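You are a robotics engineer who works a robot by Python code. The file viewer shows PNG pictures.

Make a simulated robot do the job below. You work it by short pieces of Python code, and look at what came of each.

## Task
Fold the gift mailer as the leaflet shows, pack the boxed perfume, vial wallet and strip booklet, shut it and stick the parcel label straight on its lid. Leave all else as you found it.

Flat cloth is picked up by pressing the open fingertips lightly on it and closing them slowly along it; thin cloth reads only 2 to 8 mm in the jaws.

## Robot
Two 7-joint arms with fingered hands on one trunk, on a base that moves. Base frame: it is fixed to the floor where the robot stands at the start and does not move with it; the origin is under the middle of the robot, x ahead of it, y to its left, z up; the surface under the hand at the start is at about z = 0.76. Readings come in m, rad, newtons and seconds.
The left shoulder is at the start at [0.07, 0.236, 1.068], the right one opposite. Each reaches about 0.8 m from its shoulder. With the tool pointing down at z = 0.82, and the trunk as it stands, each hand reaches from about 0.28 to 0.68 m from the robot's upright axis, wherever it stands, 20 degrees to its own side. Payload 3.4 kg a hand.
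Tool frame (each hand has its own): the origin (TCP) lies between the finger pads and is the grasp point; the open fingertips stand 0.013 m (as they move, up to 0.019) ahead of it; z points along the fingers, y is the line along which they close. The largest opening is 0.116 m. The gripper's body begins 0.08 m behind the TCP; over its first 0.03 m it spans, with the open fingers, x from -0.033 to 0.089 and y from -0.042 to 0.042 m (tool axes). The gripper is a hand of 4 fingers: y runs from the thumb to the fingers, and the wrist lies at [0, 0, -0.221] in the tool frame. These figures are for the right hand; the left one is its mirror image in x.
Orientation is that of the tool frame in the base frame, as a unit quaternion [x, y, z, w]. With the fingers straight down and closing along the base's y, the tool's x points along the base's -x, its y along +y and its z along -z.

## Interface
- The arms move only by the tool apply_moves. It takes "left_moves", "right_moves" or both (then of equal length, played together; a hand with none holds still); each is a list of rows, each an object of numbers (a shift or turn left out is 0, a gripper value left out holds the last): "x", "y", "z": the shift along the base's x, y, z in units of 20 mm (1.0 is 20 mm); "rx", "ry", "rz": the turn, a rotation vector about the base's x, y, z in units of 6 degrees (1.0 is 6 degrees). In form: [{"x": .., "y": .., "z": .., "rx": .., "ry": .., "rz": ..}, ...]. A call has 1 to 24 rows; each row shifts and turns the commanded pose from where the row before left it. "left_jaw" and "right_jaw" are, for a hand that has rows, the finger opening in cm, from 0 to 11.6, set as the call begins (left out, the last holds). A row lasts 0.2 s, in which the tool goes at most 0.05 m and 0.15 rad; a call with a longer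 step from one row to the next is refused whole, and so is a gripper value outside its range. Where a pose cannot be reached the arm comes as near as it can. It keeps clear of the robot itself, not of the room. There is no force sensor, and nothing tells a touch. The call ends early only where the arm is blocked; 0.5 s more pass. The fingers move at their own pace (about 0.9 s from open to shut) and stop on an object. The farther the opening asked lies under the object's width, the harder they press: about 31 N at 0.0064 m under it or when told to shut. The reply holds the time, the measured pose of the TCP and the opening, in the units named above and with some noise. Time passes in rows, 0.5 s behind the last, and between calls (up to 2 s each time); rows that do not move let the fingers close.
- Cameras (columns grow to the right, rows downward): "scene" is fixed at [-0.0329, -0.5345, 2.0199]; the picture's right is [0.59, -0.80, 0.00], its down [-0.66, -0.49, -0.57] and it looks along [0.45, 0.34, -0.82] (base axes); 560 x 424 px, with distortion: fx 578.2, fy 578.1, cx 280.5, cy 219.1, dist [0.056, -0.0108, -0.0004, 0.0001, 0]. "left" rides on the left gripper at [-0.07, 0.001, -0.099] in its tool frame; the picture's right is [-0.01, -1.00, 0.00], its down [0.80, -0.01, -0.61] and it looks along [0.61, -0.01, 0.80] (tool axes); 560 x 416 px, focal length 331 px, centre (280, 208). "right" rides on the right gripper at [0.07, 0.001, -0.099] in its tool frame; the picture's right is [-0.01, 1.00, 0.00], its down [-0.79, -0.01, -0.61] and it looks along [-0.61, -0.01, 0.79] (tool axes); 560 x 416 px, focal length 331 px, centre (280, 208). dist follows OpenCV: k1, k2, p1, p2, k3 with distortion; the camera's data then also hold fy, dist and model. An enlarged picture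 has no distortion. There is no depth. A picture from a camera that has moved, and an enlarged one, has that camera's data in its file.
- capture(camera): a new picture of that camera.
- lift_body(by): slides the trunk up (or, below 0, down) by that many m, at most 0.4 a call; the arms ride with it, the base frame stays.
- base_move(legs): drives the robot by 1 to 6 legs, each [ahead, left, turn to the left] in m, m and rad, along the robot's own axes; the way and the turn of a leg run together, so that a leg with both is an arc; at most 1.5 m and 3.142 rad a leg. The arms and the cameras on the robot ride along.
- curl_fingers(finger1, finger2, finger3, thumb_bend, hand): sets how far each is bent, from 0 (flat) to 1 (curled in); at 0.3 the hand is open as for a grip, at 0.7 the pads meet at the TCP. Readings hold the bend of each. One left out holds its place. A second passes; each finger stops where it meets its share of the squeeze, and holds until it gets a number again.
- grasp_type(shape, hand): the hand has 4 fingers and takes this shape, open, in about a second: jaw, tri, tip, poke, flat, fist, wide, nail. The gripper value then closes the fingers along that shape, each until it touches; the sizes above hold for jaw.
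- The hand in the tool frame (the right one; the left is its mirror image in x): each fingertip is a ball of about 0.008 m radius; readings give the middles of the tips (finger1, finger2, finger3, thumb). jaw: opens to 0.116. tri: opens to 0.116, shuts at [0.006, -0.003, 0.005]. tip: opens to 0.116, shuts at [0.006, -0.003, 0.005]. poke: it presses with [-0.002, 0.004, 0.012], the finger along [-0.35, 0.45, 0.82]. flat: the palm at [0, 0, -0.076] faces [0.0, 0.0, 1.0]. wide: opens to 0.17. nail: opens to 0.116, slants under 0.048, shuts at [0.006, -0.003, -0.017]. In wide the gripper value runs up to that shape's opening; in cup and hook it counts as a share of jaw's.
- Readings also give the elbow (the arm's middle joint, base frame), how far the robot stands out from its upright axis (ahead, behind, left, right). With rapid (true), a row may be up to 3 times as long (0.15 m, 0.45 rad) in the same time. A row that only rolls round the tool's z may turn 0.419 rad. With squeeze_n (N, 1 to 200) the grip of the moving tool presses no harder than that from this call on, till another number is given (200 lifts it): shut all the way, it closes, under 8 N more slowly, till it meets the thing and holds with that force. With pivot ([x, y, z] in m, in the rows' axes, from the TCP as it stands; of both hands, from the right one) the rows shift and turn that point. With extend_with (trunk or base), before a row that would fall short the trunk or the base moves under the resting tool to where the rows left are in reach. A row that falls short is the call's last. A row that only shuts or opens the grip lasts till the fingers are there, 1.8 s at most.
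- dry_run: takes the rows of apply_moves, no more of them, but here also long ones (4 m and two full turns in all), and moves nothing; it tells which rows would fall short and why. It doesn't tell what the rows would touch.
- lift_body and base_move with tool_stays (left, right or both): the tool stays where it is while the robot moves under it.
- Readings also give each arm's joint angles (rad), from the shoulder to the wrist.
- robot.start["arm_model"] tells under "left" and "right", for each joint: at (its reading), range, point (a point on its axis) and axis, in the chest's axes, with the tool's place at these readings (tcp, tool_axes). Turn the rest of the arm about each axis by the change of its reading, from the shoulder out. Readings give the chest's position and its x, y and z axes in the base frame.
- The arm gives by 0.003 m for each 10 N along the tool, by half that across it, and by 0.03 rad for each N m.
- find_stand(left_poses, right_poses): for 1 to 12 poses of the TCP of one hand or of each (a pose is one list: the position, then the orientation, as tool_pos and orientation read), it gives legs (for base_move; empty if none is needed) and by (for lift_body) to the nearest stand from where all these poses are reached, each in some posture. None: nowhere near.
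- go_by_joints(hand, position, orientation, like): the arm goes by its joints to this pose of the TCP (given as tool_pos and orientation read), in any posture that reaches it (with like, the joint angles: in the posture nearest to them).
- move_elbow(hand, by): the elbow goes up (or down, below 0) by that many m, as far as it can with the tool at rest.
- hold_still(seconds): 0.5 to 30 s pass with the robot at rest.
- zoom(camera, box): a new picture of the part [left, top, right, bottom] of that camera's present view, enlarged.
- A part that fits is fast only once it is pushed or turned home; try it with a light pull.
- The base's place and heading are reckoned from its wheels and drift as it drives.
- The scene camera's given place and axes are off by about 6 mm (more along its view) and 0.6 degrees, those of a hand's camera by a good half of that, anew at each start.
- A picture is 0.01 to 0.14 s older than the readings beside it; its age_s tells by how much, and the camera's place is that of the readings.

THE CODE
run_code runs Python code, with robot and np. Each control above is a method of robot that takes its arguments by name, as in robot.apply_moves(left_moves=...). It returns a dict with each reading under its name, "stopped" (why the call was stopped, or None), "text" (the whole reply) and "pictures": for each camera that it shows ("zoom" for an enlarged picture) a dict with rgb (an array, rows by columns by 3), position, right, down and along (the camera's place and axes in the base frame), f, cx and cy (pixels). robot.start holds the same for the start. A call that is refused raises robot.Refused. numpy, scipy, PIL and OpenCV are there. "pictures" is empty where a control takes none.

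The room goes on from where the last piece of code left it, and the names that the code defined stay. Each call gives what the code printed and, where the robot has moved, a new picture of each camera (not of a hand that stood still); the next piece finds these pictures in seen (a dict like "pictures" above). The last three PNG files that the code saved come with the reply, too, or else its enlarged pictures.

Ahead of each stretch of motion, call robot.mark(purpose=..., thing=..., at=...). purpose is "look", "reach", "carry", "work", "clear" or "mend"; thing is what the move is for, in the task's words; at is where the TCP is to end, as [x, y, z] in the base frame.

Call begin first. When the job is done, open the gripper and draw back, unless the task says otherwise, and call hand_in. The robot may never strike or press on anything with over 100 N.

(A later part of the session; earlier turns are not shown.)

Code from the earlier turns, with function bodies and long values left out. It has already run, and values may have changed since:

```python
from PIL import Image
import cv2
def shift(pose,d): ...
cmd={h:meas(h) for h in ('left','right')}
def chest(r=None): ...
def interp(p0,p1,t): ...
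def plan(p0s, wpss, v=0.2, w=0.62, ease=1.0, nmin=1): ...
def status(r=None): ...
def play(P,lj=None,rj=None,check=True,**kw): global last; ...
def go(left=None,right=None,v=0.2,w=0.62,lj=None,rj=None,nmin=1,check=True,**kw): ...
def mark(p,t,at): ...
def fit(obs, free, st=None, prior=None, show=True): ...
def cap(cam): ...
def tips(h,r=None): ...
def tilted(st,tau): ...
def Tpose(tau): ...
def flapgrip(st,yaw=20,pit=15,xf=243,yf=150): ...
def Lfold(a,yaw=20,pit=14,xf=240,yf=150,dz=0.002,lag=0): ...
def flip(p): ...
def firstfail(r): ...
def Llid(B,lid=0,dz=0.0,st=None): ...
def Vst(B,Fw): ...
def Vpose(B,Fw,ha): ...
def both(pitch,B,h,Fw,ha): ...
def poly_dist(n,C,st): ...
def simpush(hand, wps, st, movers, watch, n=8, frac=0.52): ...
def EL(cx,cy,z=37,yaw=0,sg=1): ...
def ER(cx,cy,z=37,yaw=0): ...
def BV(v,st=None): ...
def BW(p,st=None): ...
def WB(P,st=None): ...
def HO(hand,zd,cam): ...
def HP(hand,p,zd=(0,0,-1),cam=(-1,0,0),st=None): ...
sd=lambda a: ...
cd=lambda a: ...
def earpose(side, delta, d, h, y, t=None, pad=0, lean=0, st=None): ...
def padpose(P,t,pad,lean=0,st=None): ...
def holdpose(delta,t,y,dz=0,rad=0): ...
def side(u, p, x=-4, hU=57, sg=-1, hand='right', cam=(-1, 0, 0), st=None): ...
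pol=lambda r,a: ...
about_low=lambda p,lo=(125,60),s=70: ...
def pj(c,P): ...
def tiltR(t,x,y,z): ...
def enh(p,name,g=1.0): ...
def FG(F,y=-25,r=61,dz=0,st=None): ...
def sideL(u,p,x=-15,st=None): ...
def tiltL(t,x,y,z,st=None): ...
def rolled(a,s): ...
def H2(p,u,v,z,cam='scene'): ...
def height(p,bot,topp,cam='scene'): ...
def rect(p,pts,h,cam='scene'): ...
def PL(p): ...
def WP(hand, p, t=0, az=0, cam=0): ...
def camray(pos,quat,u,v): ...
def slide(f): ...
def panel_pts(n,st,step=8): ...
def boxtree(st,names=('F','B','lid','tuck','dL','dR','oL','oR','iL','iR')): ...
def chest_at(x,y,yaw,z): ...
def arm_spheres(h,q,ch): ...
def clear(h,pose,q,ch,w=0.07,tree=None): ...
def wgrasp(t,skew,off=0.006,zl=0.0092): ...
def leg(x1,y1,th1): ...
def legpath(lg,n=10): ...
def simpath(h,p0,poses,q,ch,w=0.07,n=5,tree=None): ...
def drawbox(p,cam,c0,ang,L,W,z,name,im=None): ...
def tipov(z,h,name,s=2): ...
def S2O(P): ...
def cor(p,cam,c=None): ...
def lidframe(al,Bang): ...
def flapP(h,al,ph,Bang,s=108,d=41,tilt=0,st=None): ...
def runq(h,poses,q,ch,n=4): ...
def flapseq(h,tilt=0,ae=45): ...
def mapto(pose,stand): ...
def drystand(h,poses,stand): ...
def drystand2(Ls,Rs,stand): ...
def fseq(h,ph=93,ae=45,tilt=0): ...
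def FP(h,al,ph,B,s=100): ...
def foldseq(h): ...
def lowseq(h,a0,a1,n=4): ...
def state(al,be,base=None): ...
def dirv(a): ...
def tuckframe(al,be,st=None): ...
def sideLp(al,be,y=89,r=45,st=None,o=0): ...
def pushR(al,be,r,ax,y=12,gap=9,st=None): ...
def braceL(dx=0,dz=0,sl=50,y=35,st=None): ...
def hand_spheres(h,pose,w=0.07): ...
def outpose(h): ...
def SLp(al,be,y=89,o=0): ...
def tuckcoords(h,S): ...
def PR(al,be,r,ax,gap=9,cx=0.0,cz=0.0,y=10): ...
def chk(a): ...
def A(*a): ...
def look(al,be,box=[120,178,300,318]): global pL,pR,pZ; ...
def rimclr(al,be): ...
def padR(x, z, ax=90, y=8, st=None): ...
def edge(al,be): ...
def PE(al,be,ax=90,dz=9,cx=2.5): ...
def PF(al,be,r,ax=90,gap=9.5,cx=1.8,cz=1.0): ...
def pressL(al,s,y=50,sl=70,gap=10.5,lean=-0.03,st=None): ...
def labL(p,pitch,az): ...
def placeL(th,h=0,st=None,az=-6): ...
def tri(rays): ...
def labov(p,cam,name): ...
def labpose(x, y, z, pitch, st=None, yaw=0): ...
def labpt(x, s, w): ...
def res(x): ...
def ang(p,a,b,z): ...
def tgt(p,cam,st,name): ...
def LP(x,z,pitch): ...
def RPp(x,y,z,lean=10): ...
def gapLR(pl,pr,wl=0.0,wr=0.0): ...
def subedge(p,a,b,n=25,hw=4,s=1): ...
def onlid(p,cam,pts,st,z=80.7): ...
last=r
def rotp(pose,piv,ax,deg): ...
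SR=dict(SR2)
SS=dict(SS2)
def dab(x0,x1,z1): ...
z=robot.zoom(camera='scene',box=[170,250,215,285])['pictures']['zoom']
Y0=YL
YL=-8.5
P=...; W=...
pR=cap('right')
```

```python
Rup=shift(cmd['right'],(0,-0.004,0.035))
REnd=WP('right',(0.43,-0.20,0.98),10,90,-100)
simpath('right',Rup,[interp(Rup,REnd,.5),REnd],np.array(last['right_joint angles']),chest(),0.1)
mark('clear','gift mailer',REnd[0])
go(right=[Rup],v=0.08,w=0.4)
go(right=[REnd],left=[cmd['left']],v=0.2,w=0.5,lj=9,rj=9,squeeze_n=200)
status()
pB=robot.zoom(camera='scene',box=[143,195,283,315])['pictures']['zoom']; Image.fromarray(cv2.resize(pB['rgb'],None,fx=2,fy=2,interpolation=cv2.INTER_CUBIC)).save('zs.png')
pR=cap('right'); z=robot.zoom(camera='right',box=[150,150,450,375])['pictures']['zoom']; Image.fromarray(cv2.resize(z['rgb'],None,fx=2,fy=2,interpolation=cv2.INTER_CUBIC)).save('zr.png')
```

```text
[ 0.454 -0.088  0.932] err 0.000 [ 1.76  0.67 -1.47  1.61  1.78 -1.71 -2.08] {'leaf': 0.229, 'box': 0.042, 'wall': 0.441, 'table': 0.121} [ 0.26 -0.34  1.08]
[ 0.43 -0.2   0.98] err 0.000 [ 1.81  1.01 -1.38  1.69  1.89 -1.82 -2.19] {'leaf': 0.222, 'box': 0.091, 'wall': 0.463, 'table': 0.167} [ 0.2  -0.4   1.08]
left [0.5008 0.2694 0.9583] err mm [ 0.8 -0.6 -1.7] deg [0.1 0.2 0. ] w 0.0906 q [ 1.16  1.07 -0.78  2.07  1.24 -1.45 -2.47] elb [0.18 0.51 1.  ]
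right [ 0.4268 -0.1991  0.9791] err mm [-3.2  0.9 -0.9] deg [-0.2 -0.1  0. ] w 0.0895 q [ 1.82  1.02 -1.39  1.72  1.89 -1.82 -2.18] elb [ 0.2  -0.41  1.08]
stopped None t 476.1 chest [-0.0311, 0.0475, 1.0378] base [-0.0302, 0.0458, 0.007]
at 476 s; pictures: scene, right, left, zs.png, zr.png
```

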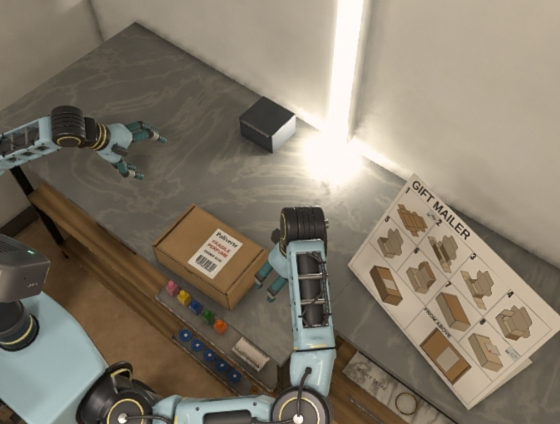

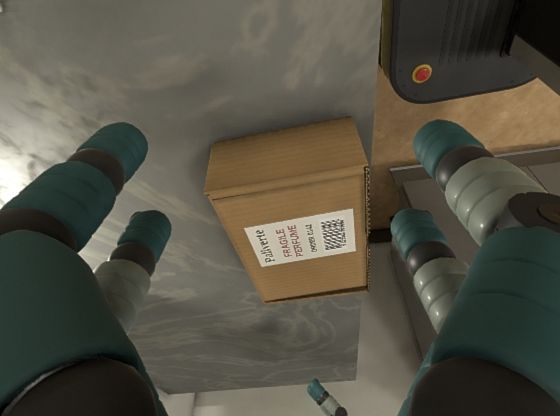

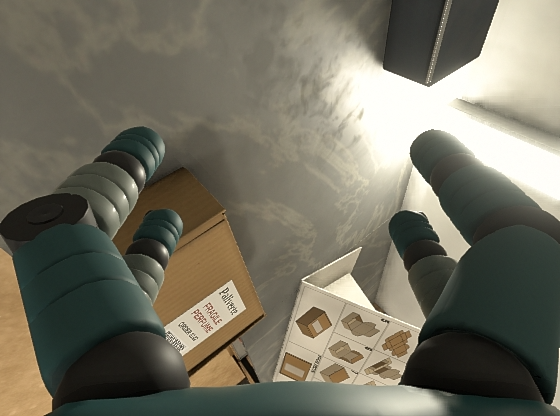

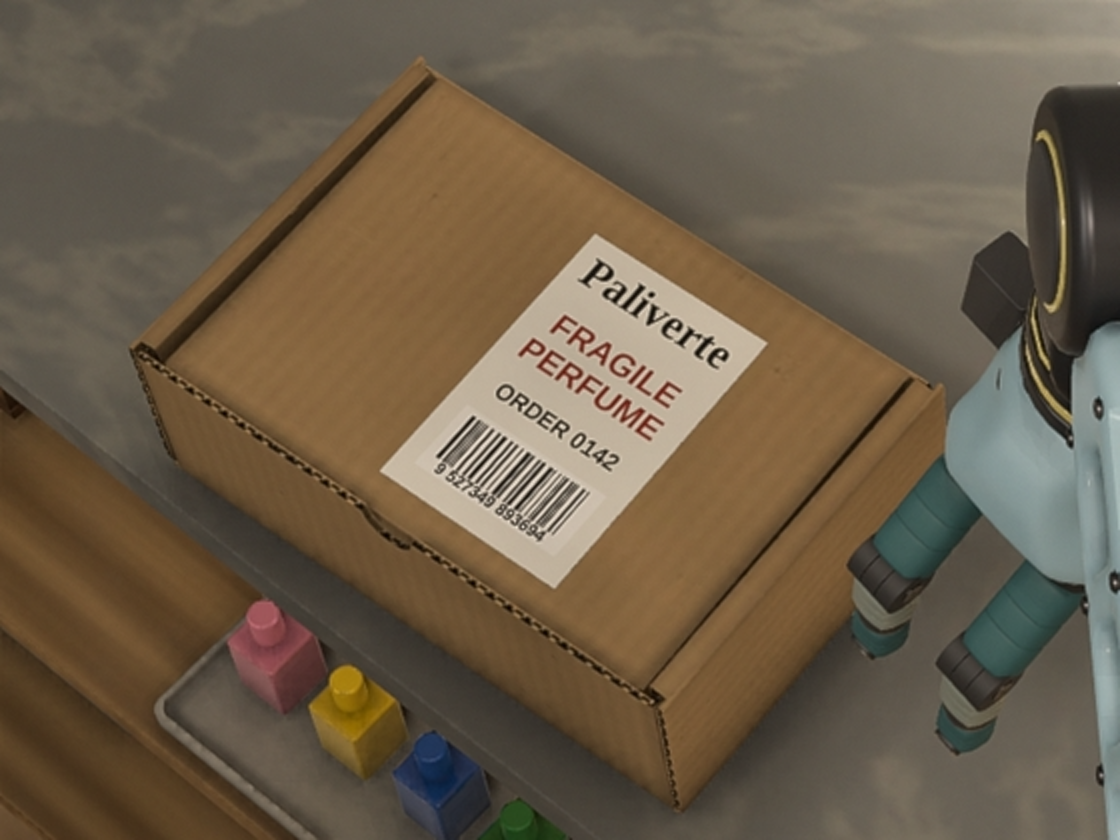

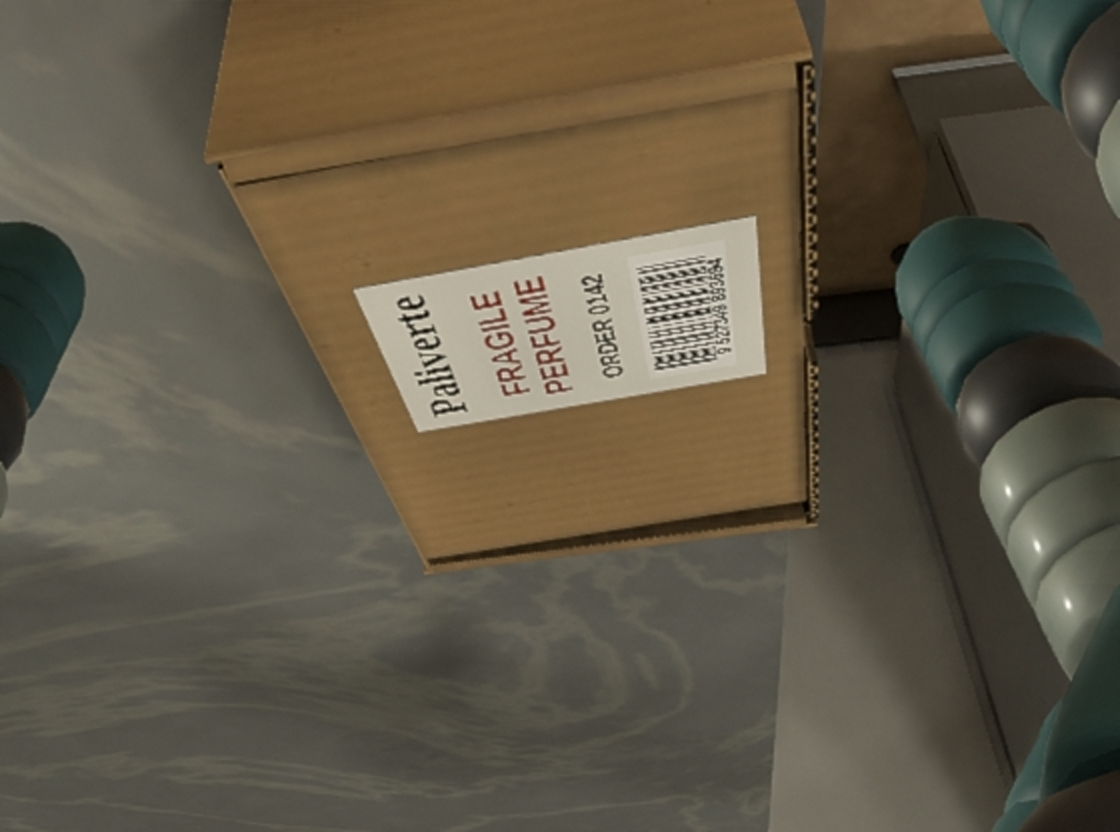

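```python
SF=fit([(pB,'scene',2,[(437,77,'lid',154.1,105.4),(912,378,'lid',154.1,-105.4),(660,697,'F',-153.4,-113.3),(140,349,'F',-153.4,113.3),(405,546,'F',-142.5,0)])],['x','y','yaw'],state(0,90,SS))
Lc=np.array([WB(H2(pB,u,v,SF['z']+zz/1000,'scene'),SF) for u,v,zz in [(596,235,80),(767,342,80),(555,588,76.5),(381,471,76.5)]]); print(Lc.round(1),'centre',Lc.mean(0).round(1))
for i in range(4):
    d=Lc[(i+1)%4]-Lc[i]; print(round((np.degrees(np.arctan2(d[1],d[0]))+45)%90-45,2),round(float(np.hypot(d[0],d[1])),1))
s0=robot.start['pictures']['scene']['rgb']; s1_=cap('scene')['rgb']
Image.fromarray(cv2.resize(np.hstack([s0,s1_]),None,fx=1.4,fy=1.4,interpolation=cv2.INTER_CUBIC)).save('cmp.png')
```

```text
{'x': (0.4367, 0.0007), 'y': (0.0325, 0.0009), 'yaw': (1.6, 0.4)}
res mm [1.2 1.8 1.3 1.7 3.5]
[[ 54.8  16.9  80. ]
 [ 55.1 -58.3  80. ]
 [-59.6 -58.7  76.5]
 [-59.5  17.1  76.5]] centre [ -2.3 -20.7  78.2]
0.21 75.2
0.16 114.7
-0.08 75.8
-0.14 114.3
at 476 s; pictures: cmp.png
```

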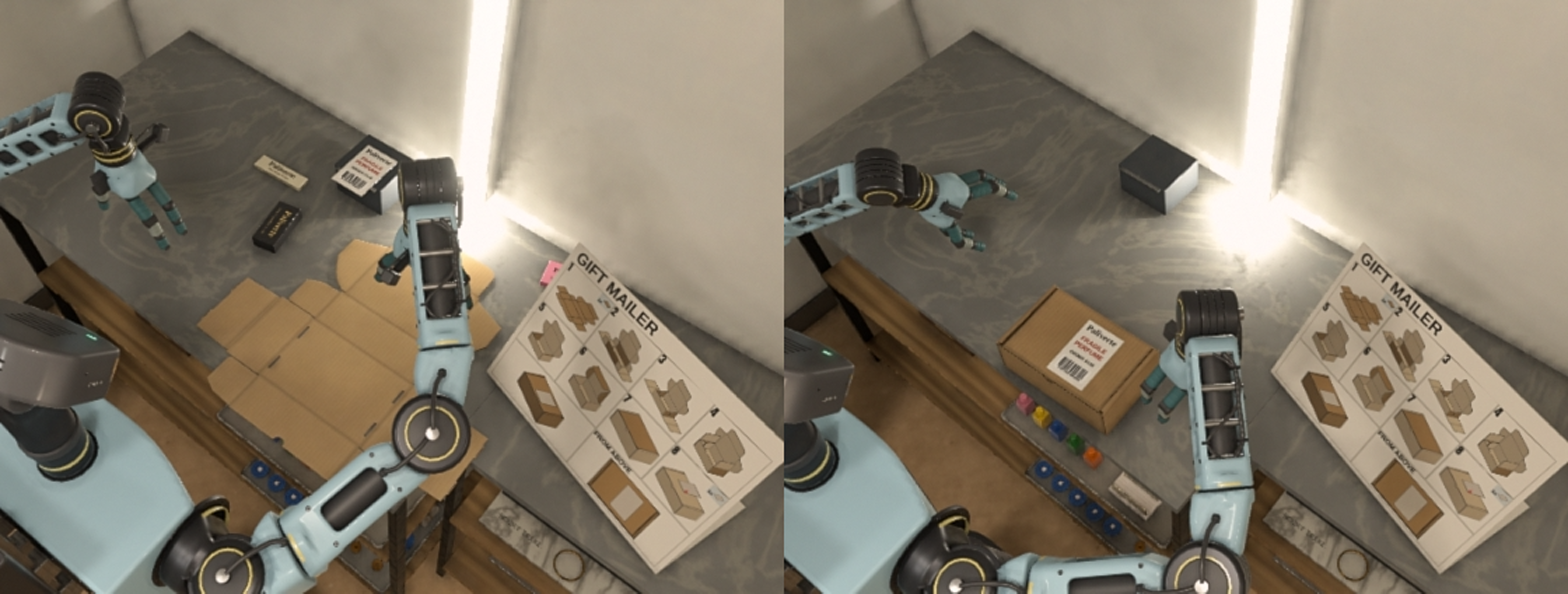

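Request:
hand_in()

```text
Handed in.
```

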